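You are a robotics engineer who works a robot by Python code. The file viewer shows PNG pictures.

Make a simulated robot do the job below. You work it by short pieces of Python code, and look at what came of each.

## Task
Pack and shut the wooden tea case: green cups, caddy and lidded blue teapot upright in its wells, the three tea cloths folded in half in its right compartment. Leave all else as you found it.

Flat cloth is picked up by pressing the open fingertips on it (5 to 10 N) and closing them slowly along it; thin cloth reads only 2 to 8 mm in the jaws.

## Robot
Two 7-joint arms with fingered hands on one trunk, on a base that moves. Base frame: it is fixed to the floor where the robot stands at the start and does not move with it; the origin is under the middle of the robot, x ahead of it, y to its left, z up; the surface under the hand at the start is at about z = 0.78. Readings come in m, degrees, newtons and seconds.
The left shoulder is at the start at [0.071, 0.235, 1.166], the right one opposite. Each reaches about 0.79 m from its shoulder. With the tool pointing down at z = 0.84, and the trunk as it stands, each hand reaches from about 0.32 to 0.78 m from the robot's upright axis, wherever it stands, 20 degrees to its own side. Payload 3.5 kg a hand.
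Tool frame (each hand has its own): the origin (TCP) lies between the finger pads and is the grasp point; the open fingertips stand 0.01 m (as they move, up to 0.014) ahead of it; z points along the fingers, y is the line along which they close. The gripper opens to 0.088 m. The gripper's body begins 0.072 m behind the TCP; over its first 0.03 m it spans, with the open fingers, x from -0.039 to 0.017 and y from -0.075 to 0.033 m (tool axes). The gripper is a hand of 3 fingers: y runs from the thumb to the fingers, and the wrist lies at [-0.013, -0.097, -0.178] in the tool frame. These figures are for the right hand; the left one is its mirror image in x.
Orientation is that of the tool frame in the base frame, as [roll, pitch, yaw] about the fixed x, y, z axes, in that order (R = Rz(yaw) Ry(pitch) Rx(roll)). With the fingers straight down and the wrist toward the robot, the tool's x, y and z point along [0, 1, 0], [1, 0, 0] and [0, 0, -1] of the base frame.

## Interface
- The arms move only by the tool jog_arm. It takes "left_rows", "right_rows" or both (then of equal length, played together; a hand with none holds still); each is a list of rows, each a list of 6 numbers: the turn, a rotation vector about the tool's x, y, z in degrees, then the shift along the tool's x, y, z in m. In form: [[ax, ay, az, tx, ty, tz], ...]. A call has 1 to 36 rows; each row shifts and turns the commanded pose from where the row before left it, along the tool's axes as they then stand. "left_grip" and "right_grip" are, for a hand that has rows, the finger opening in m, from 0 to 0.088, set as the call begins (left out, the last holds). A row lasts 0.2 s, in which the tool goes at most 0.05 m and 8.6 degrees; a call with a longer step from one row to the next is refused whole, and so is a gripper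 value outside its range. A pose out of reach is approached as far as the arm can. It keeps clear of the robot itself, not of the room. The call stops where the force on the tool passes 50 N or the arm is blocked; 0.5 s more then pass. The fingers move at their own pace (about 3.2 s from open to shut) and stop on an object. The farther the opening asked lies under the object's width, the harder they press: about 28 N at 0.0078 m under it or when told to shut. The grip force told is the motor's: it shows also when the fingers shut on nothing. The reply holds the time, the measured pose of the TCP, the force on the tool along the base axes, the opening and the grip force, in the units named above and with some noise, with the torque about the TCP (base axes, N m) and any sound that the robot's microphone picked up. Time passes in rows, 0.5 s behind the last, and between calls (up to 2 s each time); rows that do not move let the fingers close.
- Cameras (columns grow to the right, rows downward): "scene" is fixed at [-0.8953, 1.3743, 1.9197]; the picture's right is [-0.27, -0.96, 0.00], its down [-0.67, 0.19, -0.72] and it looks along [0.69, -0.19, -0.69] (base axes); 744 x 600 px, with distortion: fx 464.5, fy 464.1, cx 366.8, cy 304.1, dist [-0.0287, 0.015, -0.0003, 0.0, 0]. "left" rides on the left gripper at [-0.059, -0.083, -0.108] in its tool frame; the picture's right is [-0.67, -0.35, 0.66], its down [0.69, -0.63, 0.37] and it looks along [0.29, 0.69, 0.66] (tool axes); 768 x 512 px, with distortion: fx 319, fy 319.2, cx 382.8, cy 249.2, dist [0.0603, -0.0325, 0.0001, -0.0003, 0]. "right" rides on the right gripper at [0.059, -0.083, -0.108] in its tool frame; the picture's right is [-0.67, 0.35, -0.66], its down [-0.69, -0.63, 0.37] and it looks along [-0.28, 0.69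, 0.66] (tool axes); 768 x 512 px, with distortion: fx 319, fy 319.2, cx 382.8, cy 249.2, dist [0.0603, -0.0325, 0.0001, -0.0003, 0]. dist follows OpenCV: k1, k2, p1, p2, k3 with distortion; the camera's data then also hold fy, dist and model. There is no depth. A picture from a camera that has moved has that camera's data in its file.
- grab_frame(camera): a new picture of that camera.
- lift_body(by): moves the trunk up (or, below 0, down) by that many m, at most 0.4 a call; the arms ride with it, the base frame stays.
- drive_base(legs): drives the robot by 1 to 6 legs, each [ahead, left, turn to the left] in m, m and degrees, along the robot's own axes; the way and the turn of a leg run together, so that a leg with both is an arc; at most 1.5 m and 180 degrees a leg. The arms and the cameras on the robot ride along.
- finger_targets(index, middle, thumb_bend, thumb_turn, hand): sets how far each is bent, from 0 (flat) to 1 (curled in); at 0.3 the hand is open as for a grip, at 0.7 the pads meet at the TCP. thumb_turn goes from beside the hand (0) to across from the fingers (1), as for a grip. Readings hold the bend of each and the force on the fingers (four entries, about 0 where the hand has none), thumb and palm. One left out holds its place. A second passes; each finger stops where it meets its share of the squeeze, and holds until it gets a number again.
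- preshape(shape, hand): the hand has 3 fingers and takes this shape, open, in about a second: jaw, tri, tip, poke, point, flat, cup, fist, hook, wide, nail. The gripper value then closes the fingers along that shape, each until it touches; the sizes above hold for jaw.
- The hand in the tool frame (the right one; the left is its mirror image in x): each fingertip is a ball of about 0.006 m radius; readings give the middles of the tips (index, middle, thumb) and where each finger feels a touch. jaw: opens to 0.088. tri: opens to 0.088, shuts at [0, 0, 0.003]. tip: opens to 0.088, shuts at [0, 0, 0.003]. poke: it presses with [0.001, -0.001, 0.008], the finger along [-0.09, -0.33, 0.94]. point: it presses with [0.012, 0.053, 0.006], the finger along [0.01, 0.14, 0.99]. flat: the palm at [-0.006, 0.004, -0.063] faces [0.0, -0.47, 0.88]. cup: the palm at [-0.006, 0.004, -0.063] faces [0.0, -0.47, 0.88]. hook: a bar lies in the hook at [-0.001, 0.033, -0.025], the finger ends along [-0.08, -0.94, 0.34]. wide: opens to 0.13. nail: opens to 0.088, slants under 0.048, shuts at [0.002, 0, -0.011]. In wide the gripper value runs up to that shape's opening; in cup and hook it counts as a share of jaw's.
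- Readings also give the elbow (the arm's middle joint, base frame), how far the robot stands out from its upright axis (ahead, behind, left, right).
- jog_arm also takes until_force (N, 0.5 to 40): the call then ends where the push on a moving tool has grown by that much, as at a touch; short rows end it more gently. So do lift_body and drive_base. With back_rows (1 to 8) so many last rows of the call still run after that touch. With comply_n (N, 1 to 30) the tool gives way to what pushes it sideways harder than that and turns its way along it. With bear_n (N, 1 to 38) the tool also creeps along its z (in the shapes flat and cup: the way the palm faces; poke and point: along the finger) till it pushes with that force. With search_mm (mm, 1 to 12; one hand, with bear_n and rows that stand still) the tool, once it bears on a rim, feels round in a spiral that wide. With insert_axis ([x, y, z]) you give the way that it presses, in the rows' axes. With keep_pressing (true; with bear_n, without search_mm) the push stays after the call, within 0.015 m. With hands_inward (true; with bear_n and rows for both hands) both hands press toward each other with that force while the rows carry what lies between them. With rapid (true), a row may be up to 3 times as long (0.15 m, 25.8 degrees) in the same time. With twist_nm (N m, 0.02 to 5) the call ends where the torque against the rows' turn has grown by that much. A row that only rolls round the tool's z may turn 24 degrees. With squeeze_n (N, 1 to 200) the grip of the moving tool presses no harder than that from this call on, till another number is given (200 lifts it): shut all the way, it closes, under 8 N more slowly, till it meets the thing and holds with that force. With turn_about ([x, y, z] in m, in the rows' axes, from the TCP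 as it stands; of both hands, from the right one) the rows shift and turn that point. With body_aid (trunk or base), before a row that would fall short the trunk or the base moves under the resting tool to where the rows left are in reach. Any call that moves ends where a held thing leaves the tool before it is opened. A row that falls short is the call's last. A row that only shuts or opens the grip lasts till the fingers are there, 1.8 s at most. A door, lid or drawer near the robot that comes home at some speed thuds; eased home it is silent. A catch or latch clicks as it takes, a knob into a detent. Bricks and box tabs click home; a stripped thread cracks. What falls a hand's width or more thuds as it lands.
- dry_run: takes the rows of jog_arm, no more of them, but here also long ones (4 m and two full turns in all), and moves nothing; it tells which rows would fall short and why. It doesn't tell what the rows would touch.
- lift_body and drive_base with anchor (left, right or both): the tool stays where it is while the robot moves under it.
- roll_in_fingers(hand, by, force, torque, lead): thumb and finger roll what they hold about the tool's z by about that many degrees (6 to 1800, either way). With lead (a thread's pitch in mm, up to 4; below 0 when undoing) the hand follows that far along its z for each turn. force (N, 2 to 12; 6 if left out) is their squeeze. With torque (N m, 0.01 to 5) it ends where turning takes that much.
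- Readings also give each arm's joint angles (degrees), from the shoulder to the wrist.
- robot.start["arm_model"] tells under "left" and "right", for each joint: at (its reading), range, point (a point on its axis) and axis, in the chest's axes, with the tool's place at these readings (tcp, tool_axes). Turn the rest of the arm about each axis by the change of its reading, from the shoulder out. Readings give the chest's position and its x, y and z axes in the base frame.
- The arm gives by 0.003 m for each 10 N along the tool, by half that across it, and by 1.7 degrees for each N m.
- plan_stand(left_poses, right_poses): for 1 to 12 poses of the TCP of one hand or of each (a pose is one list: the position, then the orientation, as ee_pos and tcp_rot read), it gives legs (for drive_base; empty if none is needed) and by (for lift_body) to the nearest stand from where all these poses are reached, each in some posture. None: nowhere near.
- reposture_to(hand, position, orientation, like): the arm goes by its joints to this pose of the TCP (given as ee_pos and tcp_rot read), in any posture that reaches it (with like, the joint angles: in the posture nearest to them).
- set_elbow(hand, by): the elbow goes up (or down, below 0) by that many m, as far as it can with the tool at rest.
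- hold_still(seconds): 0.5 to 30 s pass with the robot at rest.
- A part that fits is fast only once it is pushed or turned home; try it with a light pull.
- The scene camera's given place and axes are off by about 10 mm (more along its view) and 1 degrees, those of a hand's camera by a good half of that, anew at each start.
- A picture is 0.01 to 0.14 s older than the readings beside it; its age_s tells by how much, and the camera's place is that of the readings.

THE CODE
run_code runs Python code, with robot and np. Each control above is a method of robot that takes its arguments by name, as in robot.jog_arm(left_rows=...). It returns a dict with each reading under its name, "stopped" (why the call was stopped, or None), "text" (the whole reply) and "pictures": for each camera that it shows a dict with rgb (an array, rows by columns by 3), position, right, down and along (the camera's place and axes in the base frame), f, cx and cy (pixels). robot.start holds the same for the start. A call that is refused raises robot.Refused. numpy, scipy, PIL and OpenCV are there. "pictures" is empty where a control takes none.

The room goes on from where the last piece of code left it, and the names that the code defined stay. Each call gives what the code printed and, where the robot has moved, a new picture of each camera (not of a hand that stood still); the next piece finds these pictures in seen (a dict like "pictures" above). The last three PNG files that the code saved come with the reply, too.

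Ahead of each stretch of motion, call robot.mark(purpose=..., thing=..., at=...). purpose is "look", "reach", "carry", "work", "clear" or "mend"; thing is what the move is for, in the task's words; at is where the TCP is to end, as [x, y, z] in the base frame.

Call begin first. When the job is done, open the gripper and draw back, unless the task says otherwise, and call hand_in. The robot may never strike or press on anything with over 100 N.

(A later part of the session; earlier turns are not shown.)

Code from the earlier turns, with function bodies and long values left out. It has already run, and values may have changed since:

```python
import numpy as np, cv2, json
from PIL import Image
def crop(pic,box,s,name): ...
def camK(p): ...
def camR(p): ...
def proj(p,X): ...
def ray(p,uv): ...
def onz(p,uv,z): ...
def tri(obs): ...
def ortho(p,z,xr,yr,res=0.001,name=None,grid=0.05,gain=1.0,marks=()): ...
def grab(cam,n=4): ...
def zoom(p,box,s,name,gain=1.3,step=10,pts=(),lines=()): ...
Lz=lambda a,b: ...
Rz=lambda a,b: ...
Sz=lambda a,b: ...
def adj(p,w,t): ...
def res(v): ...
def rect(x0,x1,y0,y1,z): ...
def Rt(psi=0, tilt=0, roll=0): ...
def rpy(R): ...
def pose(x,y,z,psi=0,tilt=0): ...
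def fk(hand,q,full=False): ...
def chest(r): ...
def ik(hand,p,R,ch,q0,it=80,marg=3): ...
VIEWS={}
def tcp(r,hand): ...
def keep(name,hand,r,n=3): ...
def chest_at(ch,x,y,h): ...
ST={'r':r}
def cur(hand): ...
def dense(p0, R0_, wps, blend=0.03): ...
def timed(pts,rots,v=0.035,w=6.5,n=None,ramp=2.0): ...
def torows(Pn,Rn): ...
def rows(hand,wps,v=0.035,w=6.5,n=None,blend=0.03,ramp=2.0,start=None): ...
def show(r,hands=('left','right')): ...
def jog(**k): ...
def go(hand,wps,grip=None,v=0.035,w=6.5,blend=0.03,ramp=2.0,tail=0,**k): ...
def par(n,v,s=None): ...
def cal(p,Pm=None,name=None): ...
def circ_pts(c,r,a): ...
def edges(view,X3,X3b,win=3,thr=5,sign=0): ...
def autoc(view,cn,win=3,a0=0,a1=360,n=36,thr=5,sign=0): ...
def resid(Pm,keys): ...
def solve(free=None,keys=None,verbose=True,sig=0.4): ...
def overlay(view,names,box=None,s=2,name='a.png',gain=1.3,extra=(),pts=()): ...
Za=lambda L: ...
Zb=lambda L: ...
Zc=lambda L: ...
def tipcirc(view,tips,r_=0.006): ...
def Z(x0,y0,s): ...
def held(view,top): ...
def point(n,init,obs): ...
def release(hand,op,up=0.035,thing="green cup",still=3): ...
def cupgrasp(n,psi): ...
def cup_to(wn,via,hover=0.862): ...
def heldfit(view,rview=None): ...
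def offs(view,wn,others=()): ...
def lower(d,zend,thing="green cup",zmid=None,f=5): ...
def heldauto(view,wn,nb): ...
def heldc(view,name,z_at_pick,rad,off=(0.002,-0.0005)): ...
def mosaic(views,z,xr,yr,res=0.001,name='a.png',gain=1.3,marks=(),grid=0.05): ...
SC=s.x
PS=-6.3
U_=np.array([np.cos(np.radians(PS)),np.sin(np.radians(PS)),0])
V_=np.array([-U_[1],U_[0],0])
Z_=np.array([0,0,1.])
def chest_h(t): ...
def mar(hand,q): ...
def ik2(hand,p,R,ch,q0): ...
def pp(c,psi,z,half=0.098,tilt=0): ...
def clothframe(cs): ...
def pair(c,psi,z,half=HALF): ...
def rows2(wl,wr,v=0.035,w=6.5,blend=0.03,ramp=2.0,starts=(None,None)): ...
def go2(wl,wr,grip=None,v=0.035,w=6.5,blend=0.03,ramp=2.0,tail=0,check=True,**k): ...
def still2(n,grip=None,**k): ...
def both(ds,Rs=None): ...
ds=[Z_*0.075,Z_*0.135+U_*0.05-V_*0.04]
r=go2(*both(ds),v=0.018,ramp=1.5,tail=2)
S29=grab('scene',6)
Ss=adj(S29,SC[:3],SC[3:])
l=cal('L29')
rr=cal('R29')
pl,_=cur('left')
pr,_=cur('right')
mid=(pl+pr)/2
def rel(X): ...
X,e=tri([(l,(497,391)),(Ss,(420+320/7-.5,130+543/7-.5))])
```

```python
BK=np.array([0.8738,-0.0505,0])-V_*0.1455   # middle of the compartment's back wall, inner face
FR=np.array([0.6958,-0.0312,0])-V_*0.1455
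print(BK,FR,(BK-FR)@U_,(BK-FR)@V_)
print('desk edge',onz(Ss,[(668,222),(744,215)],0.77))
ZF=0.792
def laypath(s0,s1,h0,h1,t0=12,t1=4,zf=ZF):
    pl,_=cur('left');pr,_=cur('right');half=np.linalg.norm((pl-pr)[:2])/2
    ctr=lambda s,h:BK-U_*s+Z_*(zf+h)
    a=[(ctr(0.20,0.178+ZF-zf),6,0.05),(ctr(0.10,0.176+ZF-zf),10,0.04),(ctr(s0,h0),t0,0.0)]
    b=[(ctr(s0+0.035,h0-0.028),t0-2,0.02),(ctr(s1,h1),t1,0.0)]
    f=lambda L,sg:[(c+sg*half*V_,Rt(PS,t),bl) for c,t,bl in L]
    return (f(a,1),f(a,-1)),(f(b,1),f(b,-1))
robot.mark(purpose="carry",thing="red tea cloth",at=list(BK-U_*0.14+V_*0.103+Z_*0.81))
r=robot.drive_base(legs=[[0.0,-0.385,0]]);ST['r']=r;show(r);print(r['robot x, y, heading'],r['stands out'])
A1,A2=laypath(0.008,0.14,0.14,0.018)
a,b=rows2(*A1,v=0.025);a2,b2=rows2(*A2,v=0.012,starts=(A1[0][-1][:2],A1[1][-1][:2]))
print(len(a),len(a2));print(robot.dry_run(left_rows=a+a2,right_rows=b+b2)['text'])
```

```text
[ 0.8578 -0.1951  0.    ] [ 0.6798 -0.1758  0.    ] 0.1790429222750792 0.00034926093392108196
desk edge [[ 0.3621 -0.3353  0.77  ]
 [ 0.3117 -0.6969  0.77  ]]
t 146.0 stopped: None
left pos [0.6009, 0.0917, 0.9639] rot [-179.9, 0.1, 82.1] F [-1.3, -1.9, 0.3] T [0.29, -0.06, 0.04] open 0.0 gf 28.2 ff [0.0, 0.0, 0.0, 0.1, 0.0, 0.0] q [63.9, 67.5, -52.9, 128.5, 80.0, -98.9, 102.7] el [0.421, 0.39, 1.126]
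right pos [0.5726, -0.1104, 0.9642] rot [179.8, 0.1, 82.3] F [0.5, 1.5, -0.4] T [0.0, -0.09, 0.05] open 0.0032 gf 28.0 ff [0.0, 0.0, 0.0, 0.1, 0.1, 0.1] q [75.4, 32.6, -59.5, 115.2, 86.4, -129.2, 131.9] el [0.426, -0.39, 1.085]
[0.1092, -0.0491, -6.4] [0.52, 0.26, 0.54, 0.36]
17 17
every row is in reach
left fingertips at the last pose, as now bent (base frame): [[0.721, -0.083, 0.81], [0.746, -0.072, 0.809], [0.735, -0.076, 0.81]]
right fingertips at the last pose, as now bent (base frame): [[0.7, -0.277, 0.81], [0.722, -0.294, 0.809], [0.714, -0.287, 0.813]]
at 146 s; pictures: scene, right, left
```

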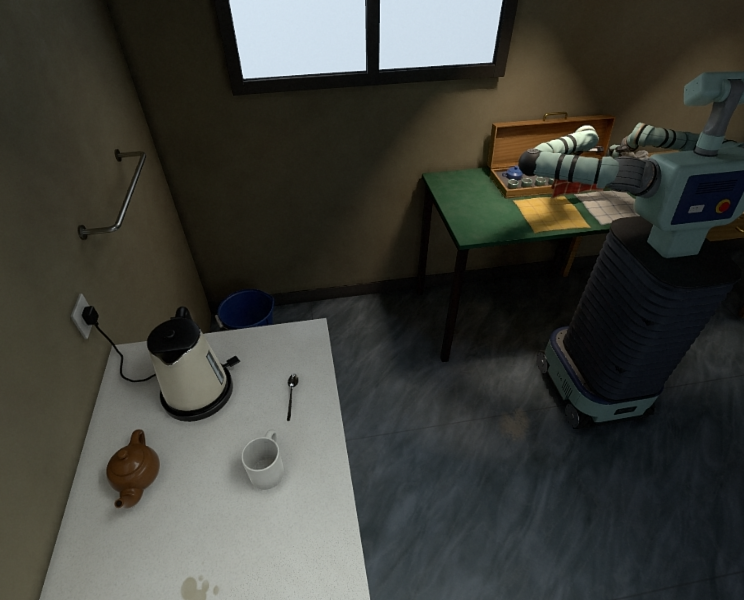

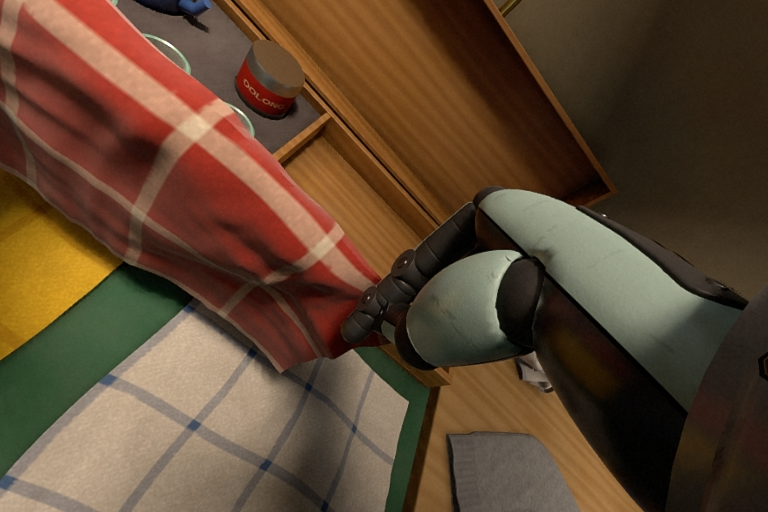

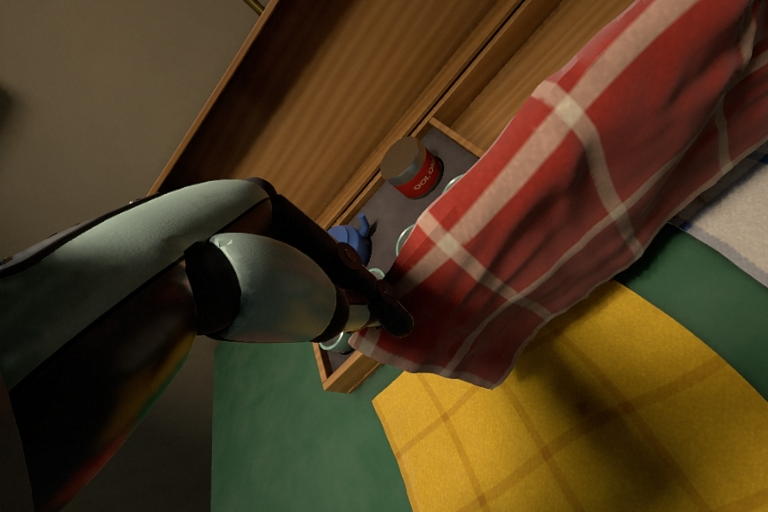

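```python
L30=keep('L30','left',r,3);R30=keep('R30','right',r,3)
print('divider corner seen at',onz(cal('R30'),(331,118),0.822))
def laypath(s0,s1,h0,h1,t0=12,t1=4,zf=ZF,dv=0.0):
    pl,_=cur('left');pr,_=cur('right');half=np.linalg.norm((pl-pr)[:2])/2
    ctr=lambda s,h:BK-U_*s+Z_*(zf+h)+V_*dv
    a=[(ctr(0.23,0.178+ZF-zf),5,0.05),(ctr(0.09,0.176+ZF-zf),10,0.04),(ctr(s0,h0),t0,0.0)]
    b=[(ctr(s0+0.035,h0-0.028),t0-2,0.02),(ctr(s1,h1),t1,0.0)]
    f=lambda L,sg:[(c+sg*half*V_,Rt(PS,t),bl) for c,t,bl in L]
    return (f(a,1),f(a,-1)),(f(b,1),f(b,-1))
A1,A2=laypath(0.008,0.14,0.14,0.018)
r=go2(*A1,v=0.025,tail=2)
L31=keep('L31','left',r,3);R31=keep('R31','right',r,3);S31=grab('scene',6)
zoom(S31,(530,110,670,220),7,'a.png',gain=1.5)
```

```text
divider corner seen at [[ 0.8737 -0.0524  0.822 ]]
t 151.5 stopped: None
left pos [0.8627, -0.0964, 0.9316] rot [168.2, -0.2, 83.5] F [-2.1, 0.5, 1.7] T [0.12, 0.16, -0.03] open 0.0 gf 27.9 ff [0.0, 0.0, 0.0, 0.1, 0.0, 0.1] q [88.5, 10.4, -61.2, 27.0, 54.6, -54.9, 61.6] el [0.49, 0.089, 1.118]
right pos [0.8386, -0.2968, 0.9316] rot [167.9, 0.1, 83.7] F [-1.1, 1.0, -0.4] T [0.04, -0.05, -0.16] open 0.0032 gf 28.3 ff [0.0, 0.1, 0.1, 0.1, 0.1, 0.0] q [74.7, 30.6, -47.8, 51.6, 52.3, -60.7, 55.2] el [0.428, -0.383, 1.084]
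  >> left_mean force: [-1.96, 0.32, 1.56]
  >> right_mean force: [-0.9, 0.35, -0.16]
  >> left joints allow a turn about the tool's z of: [20.0, -10.0]
  >> right joints allow a turn about the tool's z of: [40.0, -40.0]
at 152 s; pictures: scene, right, left, a.png
```

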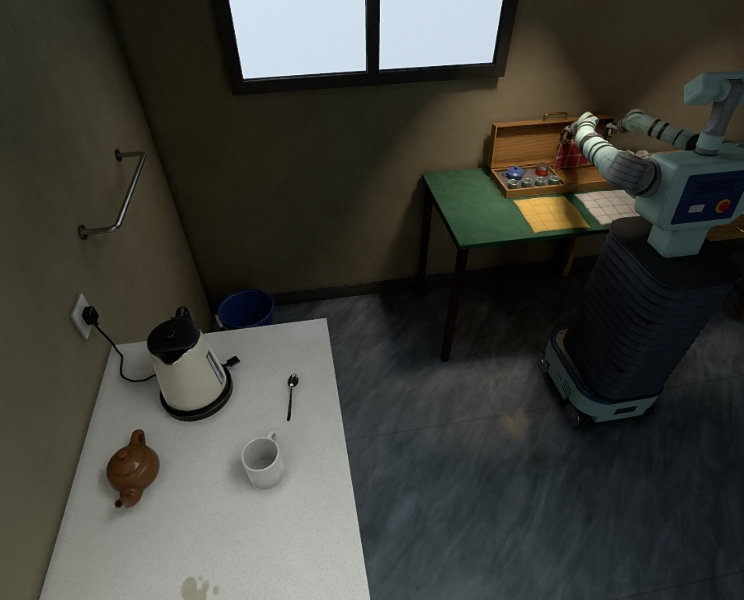

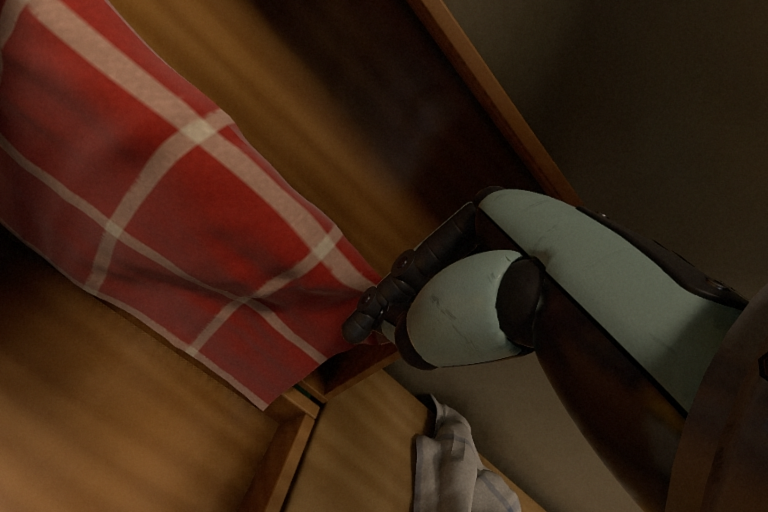

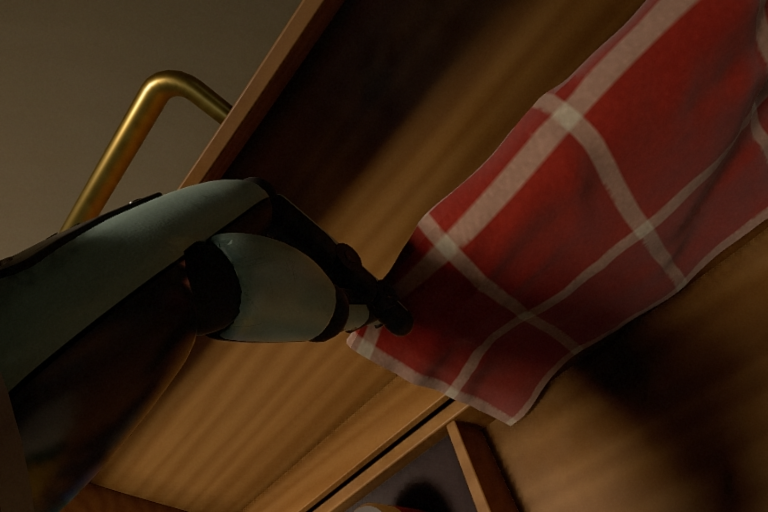

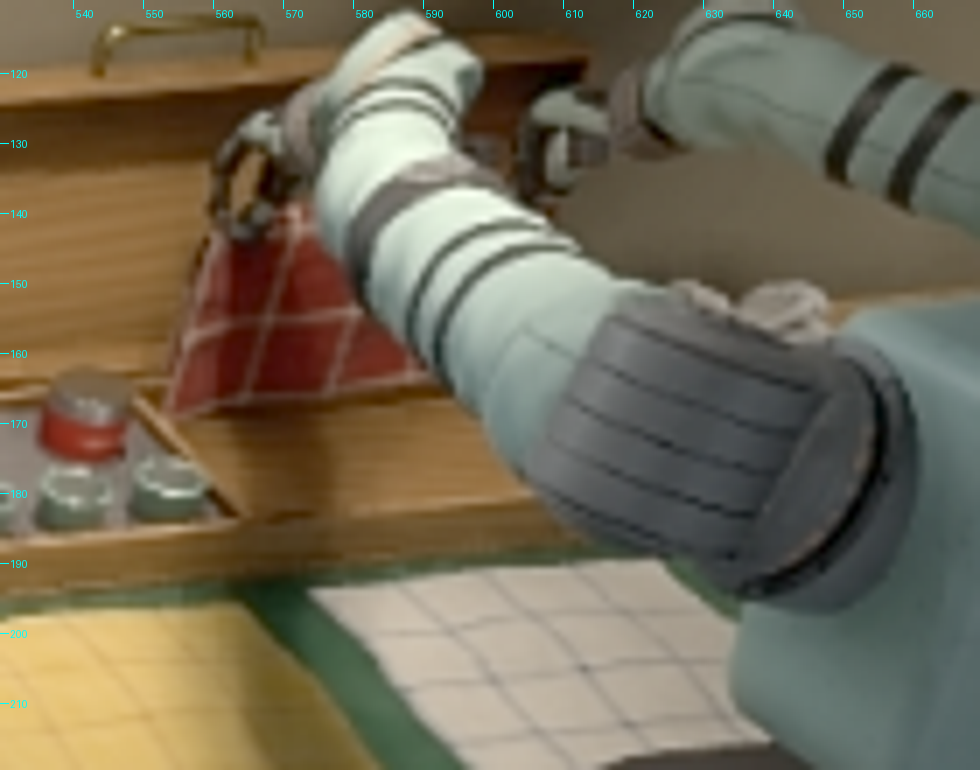

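```python
robot.mark(purpose="work",thing="red tea cloth",at=list(A2[0][-1][0]))
r=go2(*A2,v=0.012,tail=1)
L32=keep('L32','left',r,3);R32=keep('R32','right',r,3)
mosaic(['L32','R32'],0.798,(0.64,0.90),(-0.37,0.0),res=0.0004,name='c.png',grid=0.02,gain=1.6)
```

```text
t 156.5 stopped: None
left pos [0.7286, -0.0775, 0.8102] rot [175.6, 0.0, 83.7] F [-1.7, -0.4, 1.5] T [0.12, 0.01, -0.02] open 0.0 gf 28.2 ff [0.0, 0.0, 0.0, 0.1, 0.0, 0.0] q [68.5, 24.7, -67.7, 72.6, 47.7, -75.7, 92.8] el [0.478, 0.195, 1.034]
right pos [0.7069, -0.2804, 0.8108] rot [176.2, -0.1, 83.9] F [1.2, 1.7, 1.9] T [-0.02, 0.32, 0.01] open 0.0035 gf 28.0 ff [0.0, 0.0, 0.0, 0.0, 0.1, 0.1] q [53.8, 38.5, -50.2, 82.9, 47.1, -72.8, 74.5] el [0.358, -0.443, 1.005]
  >> left joints allow a turn about the tool's z of: [90.0, -60.0]
  >> right joints allow a turn about the tool's z of: [90.0, -90.0]
at 157 s; pictures: scene, right, left, c.png
```

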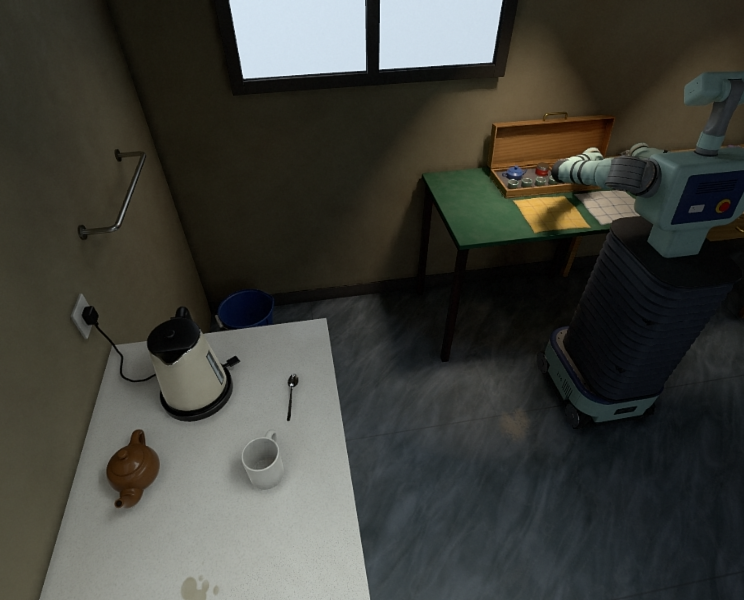

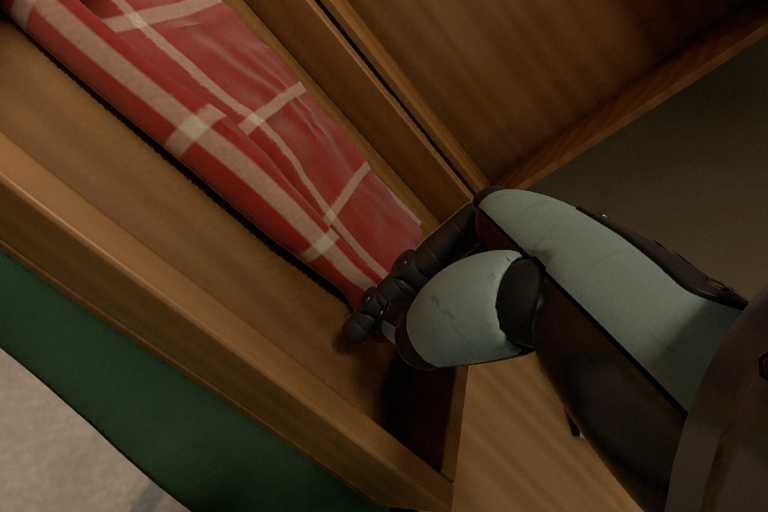

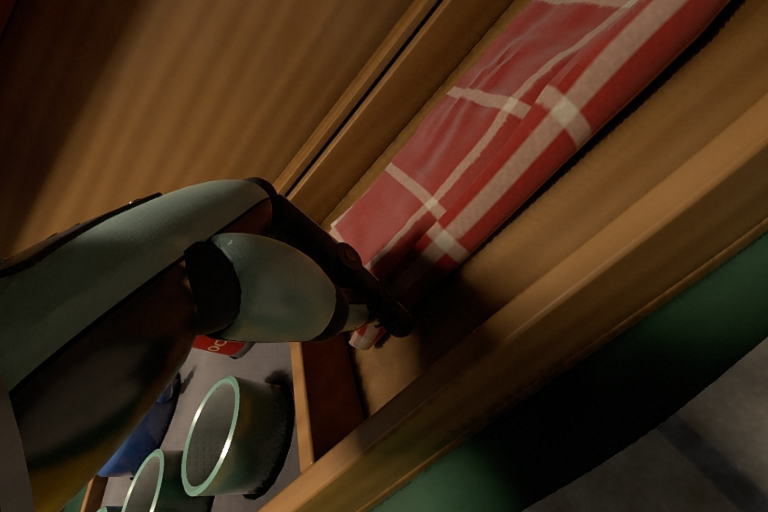

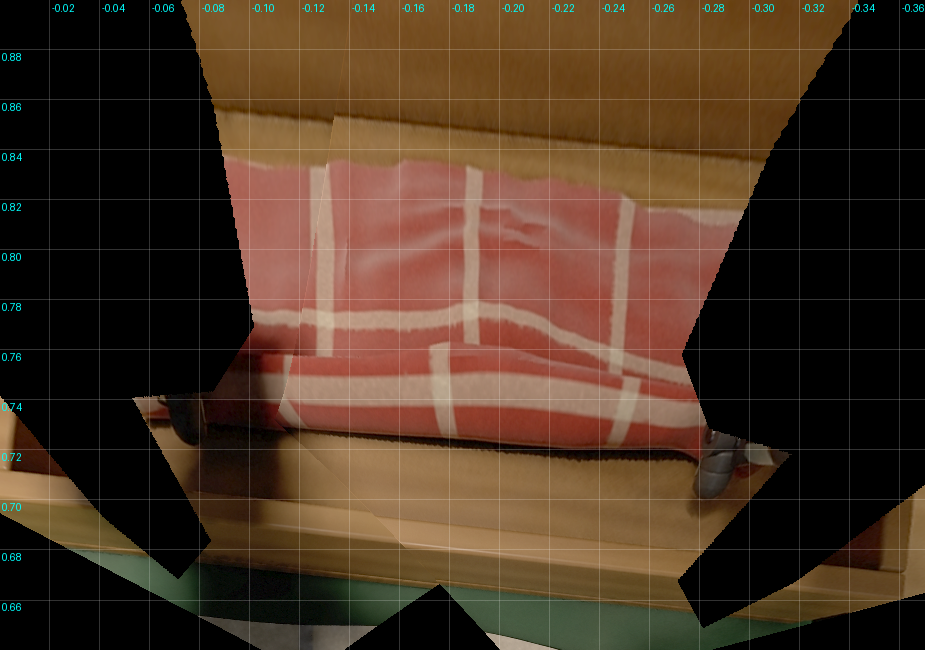

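```python
pl,_=cur('left');robot.mark(purpose="clear",thing="red tea cloth",at=list(pl+Z_*0.08-U_*0.03))
a,b=rows2(*both([Z_*0.04,Z_*0.085-U_*0.035]),v=0.02,ramp=1.5)
r=jog(left_rows=[[0]*6]*5+a,right_rows=[[0]*6]*5+b,left_grip=0.022,right_grip=0.022)
print(r['left_fingertips'],r['right_fingertips'])
L33=keep('L33','left',r,3);R33=keep('R33','right',r,3)
mosaic(['L33'],0.798,(0.64,0.90),(-0.37,0.0),res=0.0004,name='b.png',grid=0.02,gain=1.6)
mosaic(['R33'],0.798,(0.64,0.90),(-0.37,0.0),res=0.0004,name='c.png',grid=0.02,gain=1.6)
```

```text
t 160.0 stopped: None
left pos [0.6936, -0.0728, 0.8952] rot [175.6, 0.1, 83.7] F [-1.7, -0.3, 1.2] T [0.13, -0.15, -0.08] open 0.0225 gf 0.1 ff [0.0, 0.0, 0.1, 0.0, 0.0, 0.0] q [71.6, 31.8, -63.0, 91.4, 59.4, -94.5, 101.4] el [0.487, 0.224, 1.063]
right pos [0.6724, -0.2772, 0.8954] rot [176.2, -0.1, 83.8] F [0.3, -0.1, -1.3] T [0.15, 0.09, -0.01] open 0.023 gf 0.1 ff [0.0, 0.0, 0.1, 0.0, 0.1, 0.1] q [55.9, 46.1, -46.2, 100.4, 59.2, -89.9, 83.4] el [0.353, -0.475, 1.036]
  >> left joints allow a turn about the tool's z of: [120.0, -60.0]
  >> right joints allow a turn about the tool's z of: [70.0, -140.0]
[[-0.0053, 0.0169, 0.0032], [0.0081, 0.0166, 0.003], [-0.0001, -0.0182, 0.0018]] [[0.0046, 0.016, 0.0029], [-0.0083, 0.0168, 0.0031], [-0.0003, -0.0181, 0.0024]]
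at 160 s; pictures: scene, right, left, b.png, c.png
```

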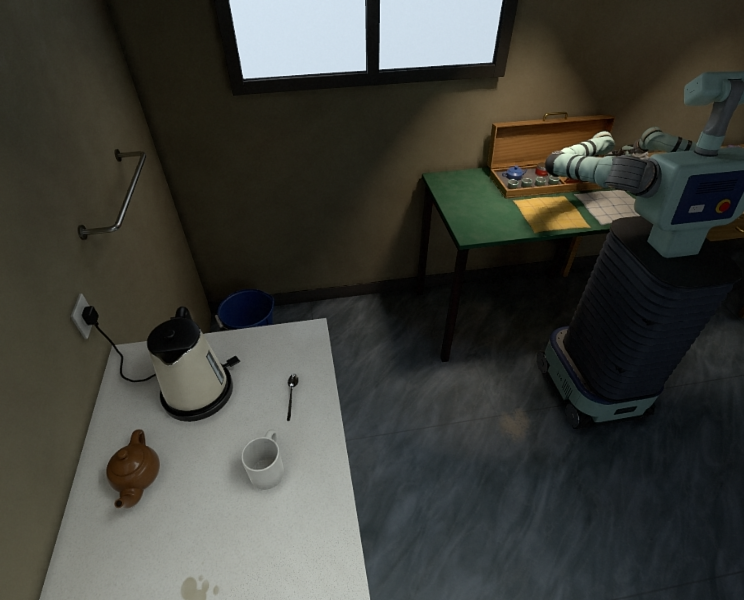

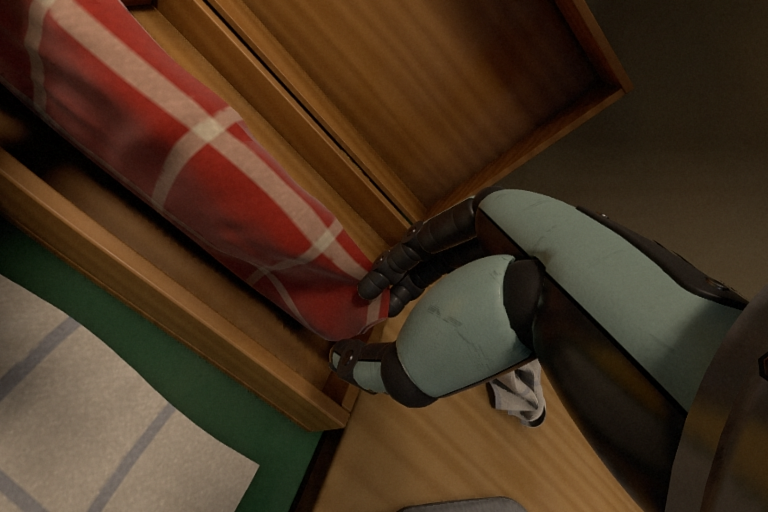

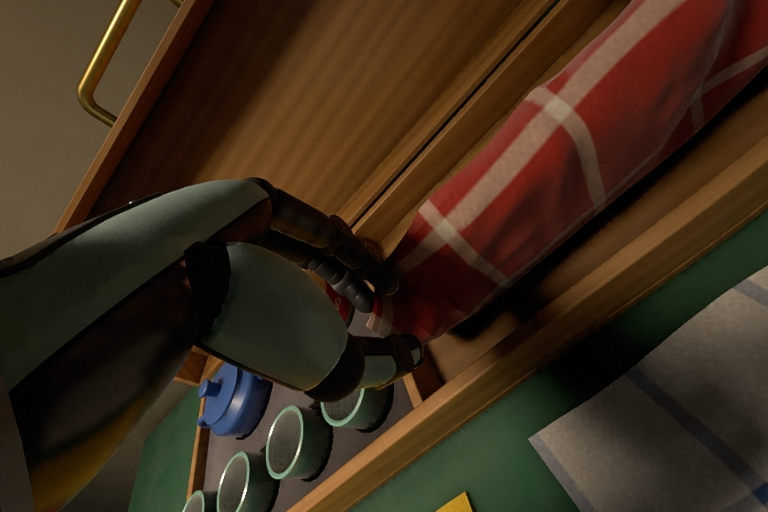

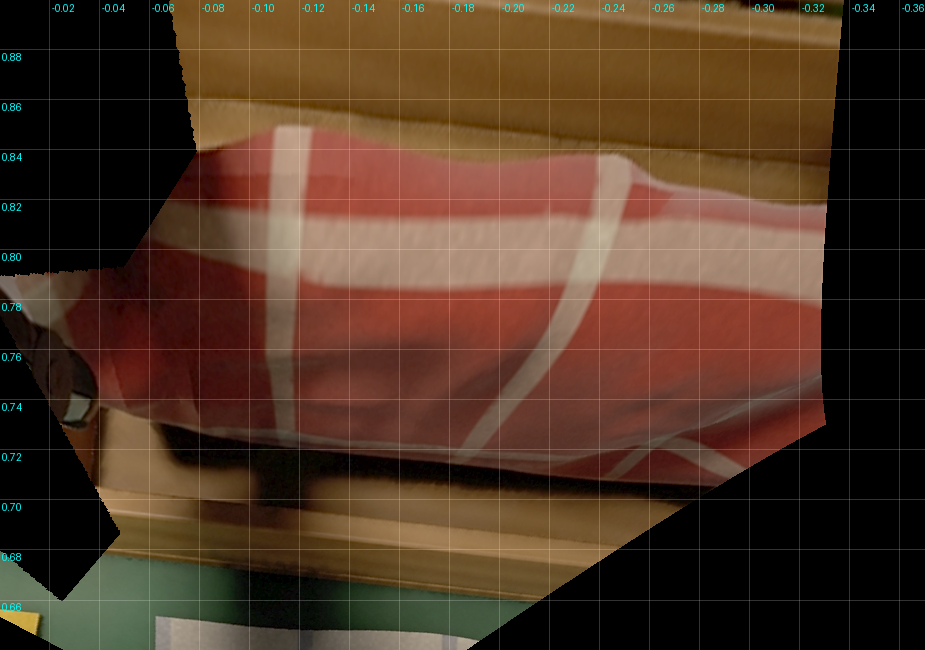

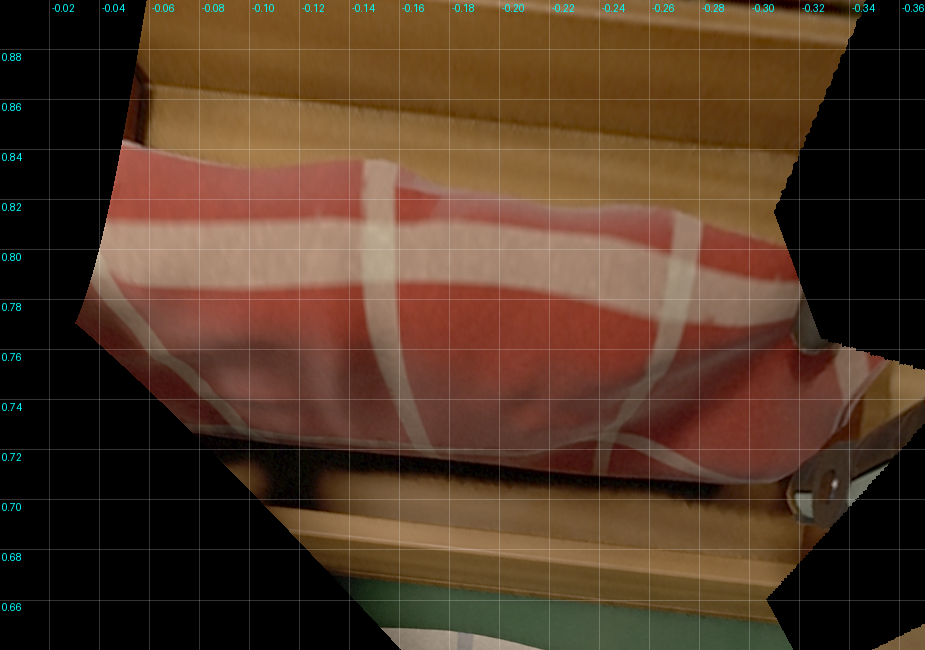

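```python
robot.mark(purpose="mend",thing="red tea cloth",at=list(BK-U_*0.134+V_*0.103+Z_*0.812))
pl,_=cur('left');pr,_=cur('right');half=np.linalg.norm((pl-pr)[:2])/2
ctr=lambda s,h:BK-U_*s+Z_*(ZF+h)
f=lambda L,sg:[(c+sg*half*V_,Rt(PS,t),bl) for c,t,bl in L]
a=[(ctr(0.14,0.155),6,0.03),(ctr(0.05,0.155),10,0.03),(ctr(0.006,0.142),12,0)]
r=go2(f(a,1),f(a,-1),v=0.022,tail=1)
L34=keep('L34','left',r,2);R34=keep('R34','right',r,2)
```

```text
t 163.2 stopped: None
left pos [0.8667, -0.0939, 0.9328] rot [168.2, -0.3, 83.7] F [-1.2, -0.6, 0.7] T [0.2, 0.05, 0.03] open 0.0225 gf 0.0 ff [0.0, 0.0, 0.0, 0.0, 0.0, 0.1] q [89.1, 9.0, -59.5, 23.2, 54.4, -53.3, 58.6] el [0.488, 0.081, 1.12]
right pos [0.8406, -0.2964, 0.934] rot [167.9, 0.0, 83.8] F [-0.2, 1.0, 1.4] T [-0.19, 0.27, -0.13] open 0.0232 gf 0.0 ff [0.0, 0.1, 0.1, 0.0, 0.0, 0.1] q [74.7, 29.7, -45.9, 50.5, 51.8, -61.0, 53.6] el [0.429, -0.379, 1.083]
  >> left joints allow a turn about the tool's z of: [20.0, 0.0]
  >> right joints allow a turn about the tool's z of: [40.0, -40.0]
at 163 s; pictures: scene, right, left
```

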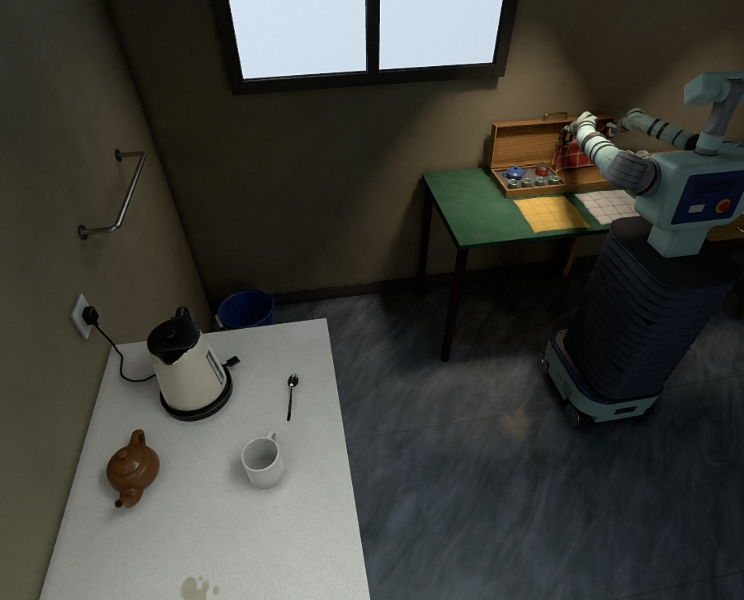

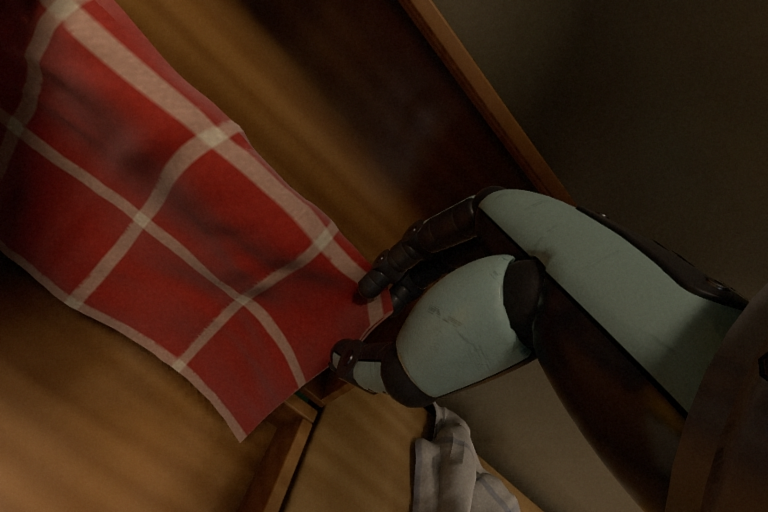

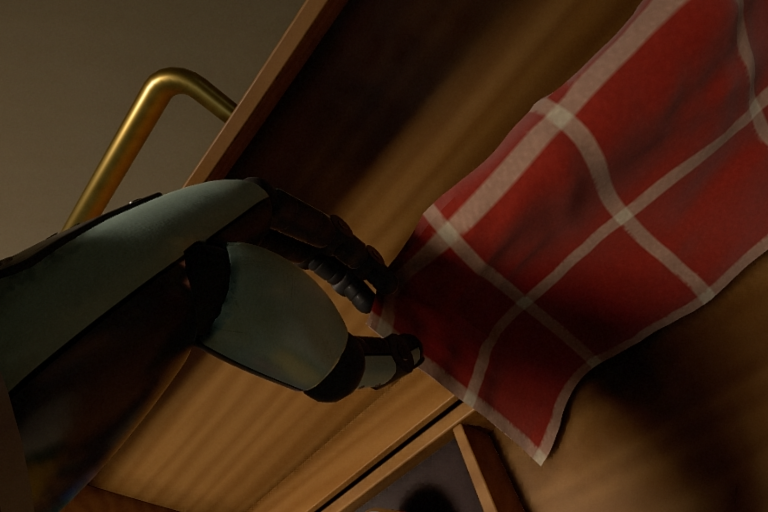

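```python
def sv(X): X=np.array(X);return np.array([-(X-BK)@U_,(X-BK)@V_,X[2]-ZF]).round(3)
for n,a_,b_ in[('mid x mid',(560,116),(214,137)),('quarter mid',(624,217),(143,219)),('edge mid',(706,296),(74,303))]:
    X,e=tri([(cal('L34'),a_),(cal('R34'),b_)]);print(n,sv(X),e)
b=[(ctr(0.043,0.114),10,0.02),(ctr(0.134,0.019),3,0)]
r=go2(f(b,1),f(b,-1),v=0.012)
L35=keep('L35','left',r,2);R35=keep('R35','right',r,2)
r=still2(5,grip=0.042)
L36=keep('L36','left',r,2);R36=keep('R36','right',r,2)
Image.fromarray(np.r_[np.c_[L35['rgb'].transpose(0,2,1),R35['rgb'].transpose(0,2,1)].transpose(0,2,1)]).save('a.png')
```

```text
mid x mid [-0.02  -0.004  0.136] [array([-1.6, -1.3]), array([-1.3,  1.4])]
quarter mid [-0.012 -0.001  0.073] [array([-2.3, -1.7]), array([-2.1,  1.8])]
edge mid [ 0.011 -0.003  0.014] [array([-1.3, -1. ]), array([-1.2,  1. ])]
t 167.4 stopped: None
left pos [0.7333, -0.0776, 0.8115] rot [176.8, 0.4, 83.9] F [-1.7, -1.4, -0.1] T [0.2, -0.2, 0.11] open 0.0225 gf 0.1 ff [0.0, 0.0, 0.1, 0.0, 0.1, 0.0] q [68.8, 24.0, -66.5, 70.5, 49.3, -75.2, 90.5] el [0.478, 0.191, 1.035]
right pos [0.7129, -0.2817, 0.8117] rot [177.0, -0.2, 83.6] F [-0.6, 0.9, -0.5] T [0.06, -0.09, -0.2] open 0.0235 gf 0.0 ff [0.0, 0.0, 0.0, 0.0, 0.0, 0.0] q [54.2, 37.3, -48.8, 80.6, 48.1, -72.9, 72.4] el [0.362, -0.438, 1.005]
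  >> left joints allow a turn about the tool's z of: [80.0, -60.0]
  >> right joints allow a turn about the tool's z of: [90.0, -90.0]
t 169.3 stopped: None
left pos [0.7334, -0.0776, 0.8116] rot [176.8, 0.4, 83.9] F [-1.8, -1.5, -0.1] T [0.21, -0.22, 0.11] open 0.0412 gf 0.1 ff [0.1, 0.1, 0.0, 0.1, 0.1, 0.0] q [68.8, 24.0, -66.5, 70.4, 49.3, -75.2, 90.5] el [0.478, 0.191, 1.035]
right pos [0.7127, -0.2818, 0.8116] rot [177.0, -0.2, 83.6] F [-0.4, 0.7, -0.3] T [0.08, -0.07, -0.17] open 0.0409 gf 0.0 ff [0.0, 0.1, 0.0, 0.0, 0.0, 0.1] q [54.2, 37.3, -48.8, 80.6, 48.1, -72.9, 72.5] el [0.361, -0.438, 1.005]
  >> left_mean force: [-1.75, -1.45, -0.11]
  >> right_mean force: [-0.46, 0.64, -0.31]
  >> left joints allow a turn about the tool's z of: [80.0, -60.0]
  >> right joints allow a turn about the tool's z of: [90.0, -90.0]
at 169 s; pictures: scene, right, left, a.png
```

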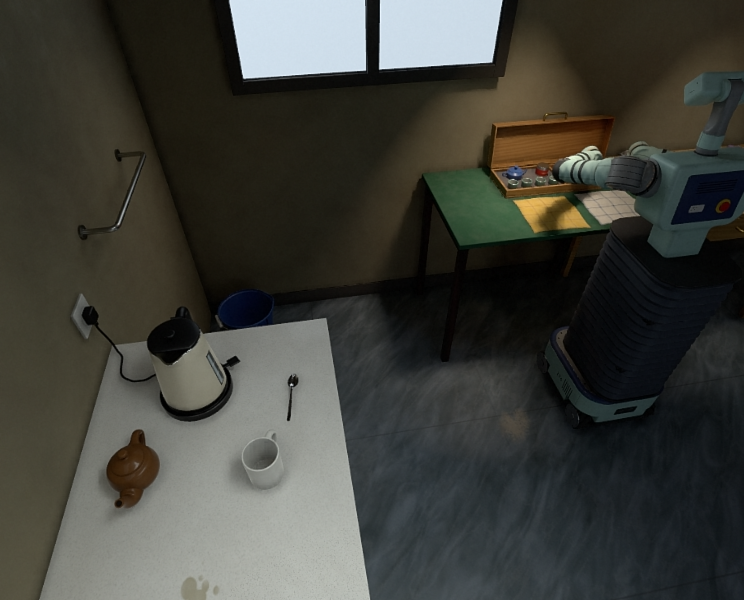

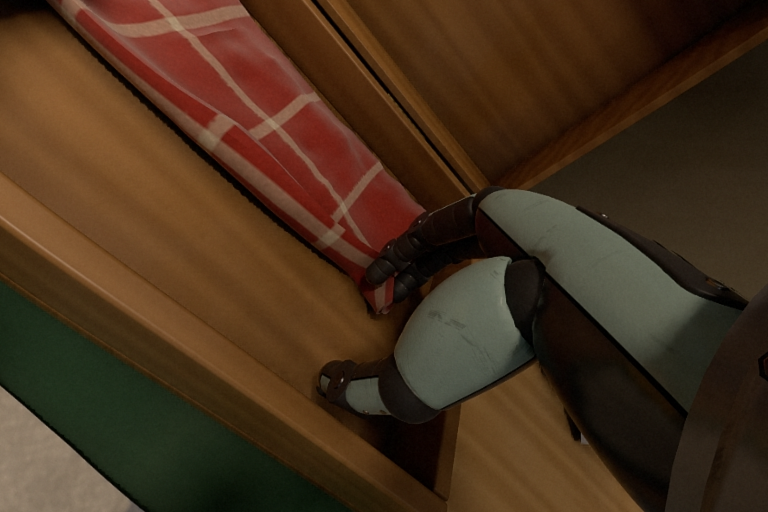

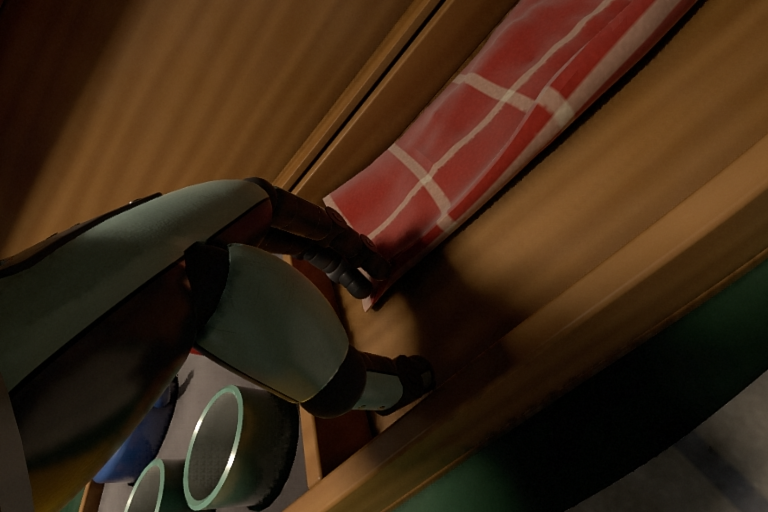

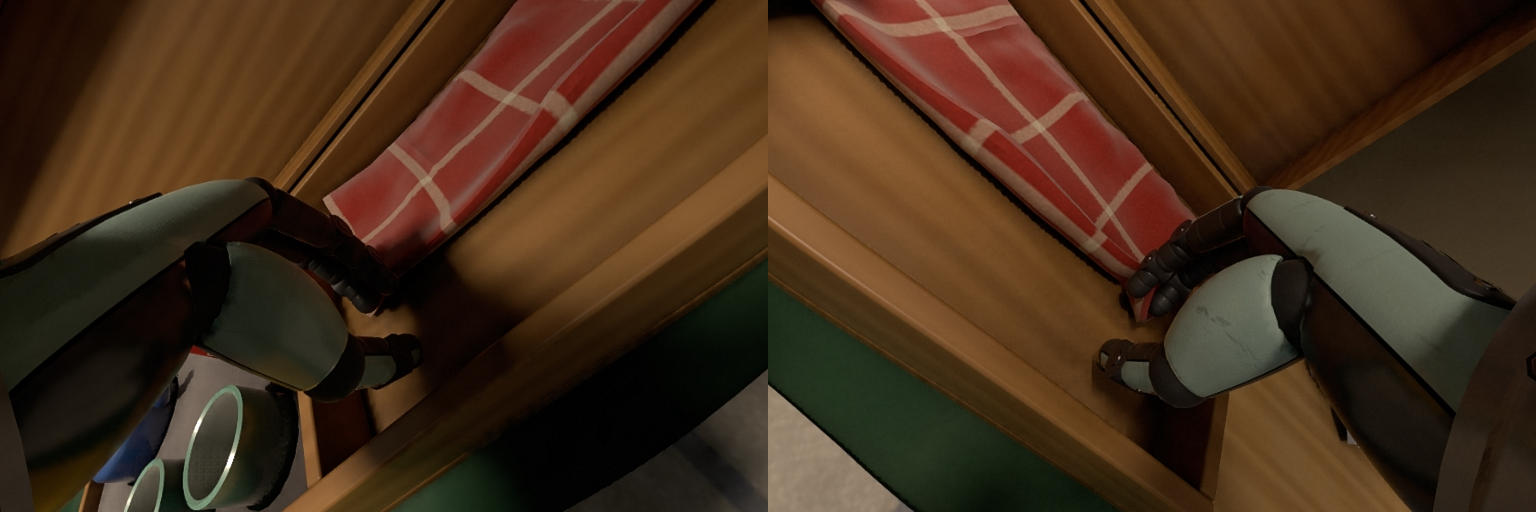

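```python
def side(vs,boxes,s,name,gain=1.8):
    ims=[]
    for v,b in zip(vs,boxes):
        zoom(VIEWS[v],b,s,'tmp.jpg',gain=gain,step=20);ims.append(np.array(Image.open('tmp.jpg')))
    Image.fromarray(np.concatenate(ims,1)).save(name)
side(['L35','L36'],[(310,140,470,340)]*2,4.5,'a.png',gain=2.2)
side(['R35','R36'],[(290,140,450,340)]*2,4.5,'b.png',gain=2.0)
for n,a_,b_ in[('fold mid',(564,114),(209,140)),('quarter mid',(508,97),(272,125)),('edge mid',(458,77),(316,96))]:
    X,e=tri([(cal('L36'),a_),(cal('R36'),b_)]);print(n,sv(X),e)
mosaic(['L36','R36'],0.798,(0.64,0.90),(-0.37,0.0),res=0.0004,name='c.png',grid=0.02,gain=1.6)
```

```text
fold mid [ 0.114 -0.004  0.012] [array([-1.5, -1.1]), array([-1.2,  1.4])]
quarter mid [ 0.063 -0.007 -0.001] [array([-1. , -0.8]), array([-0.8,  1. ])]
edge mid [ 0.009 -0.006  0.   ] [array([-0.9, -0.8]), array([-0.7,  0.9])]
at 169 s; pictures: a.png, b.png, c.png
```

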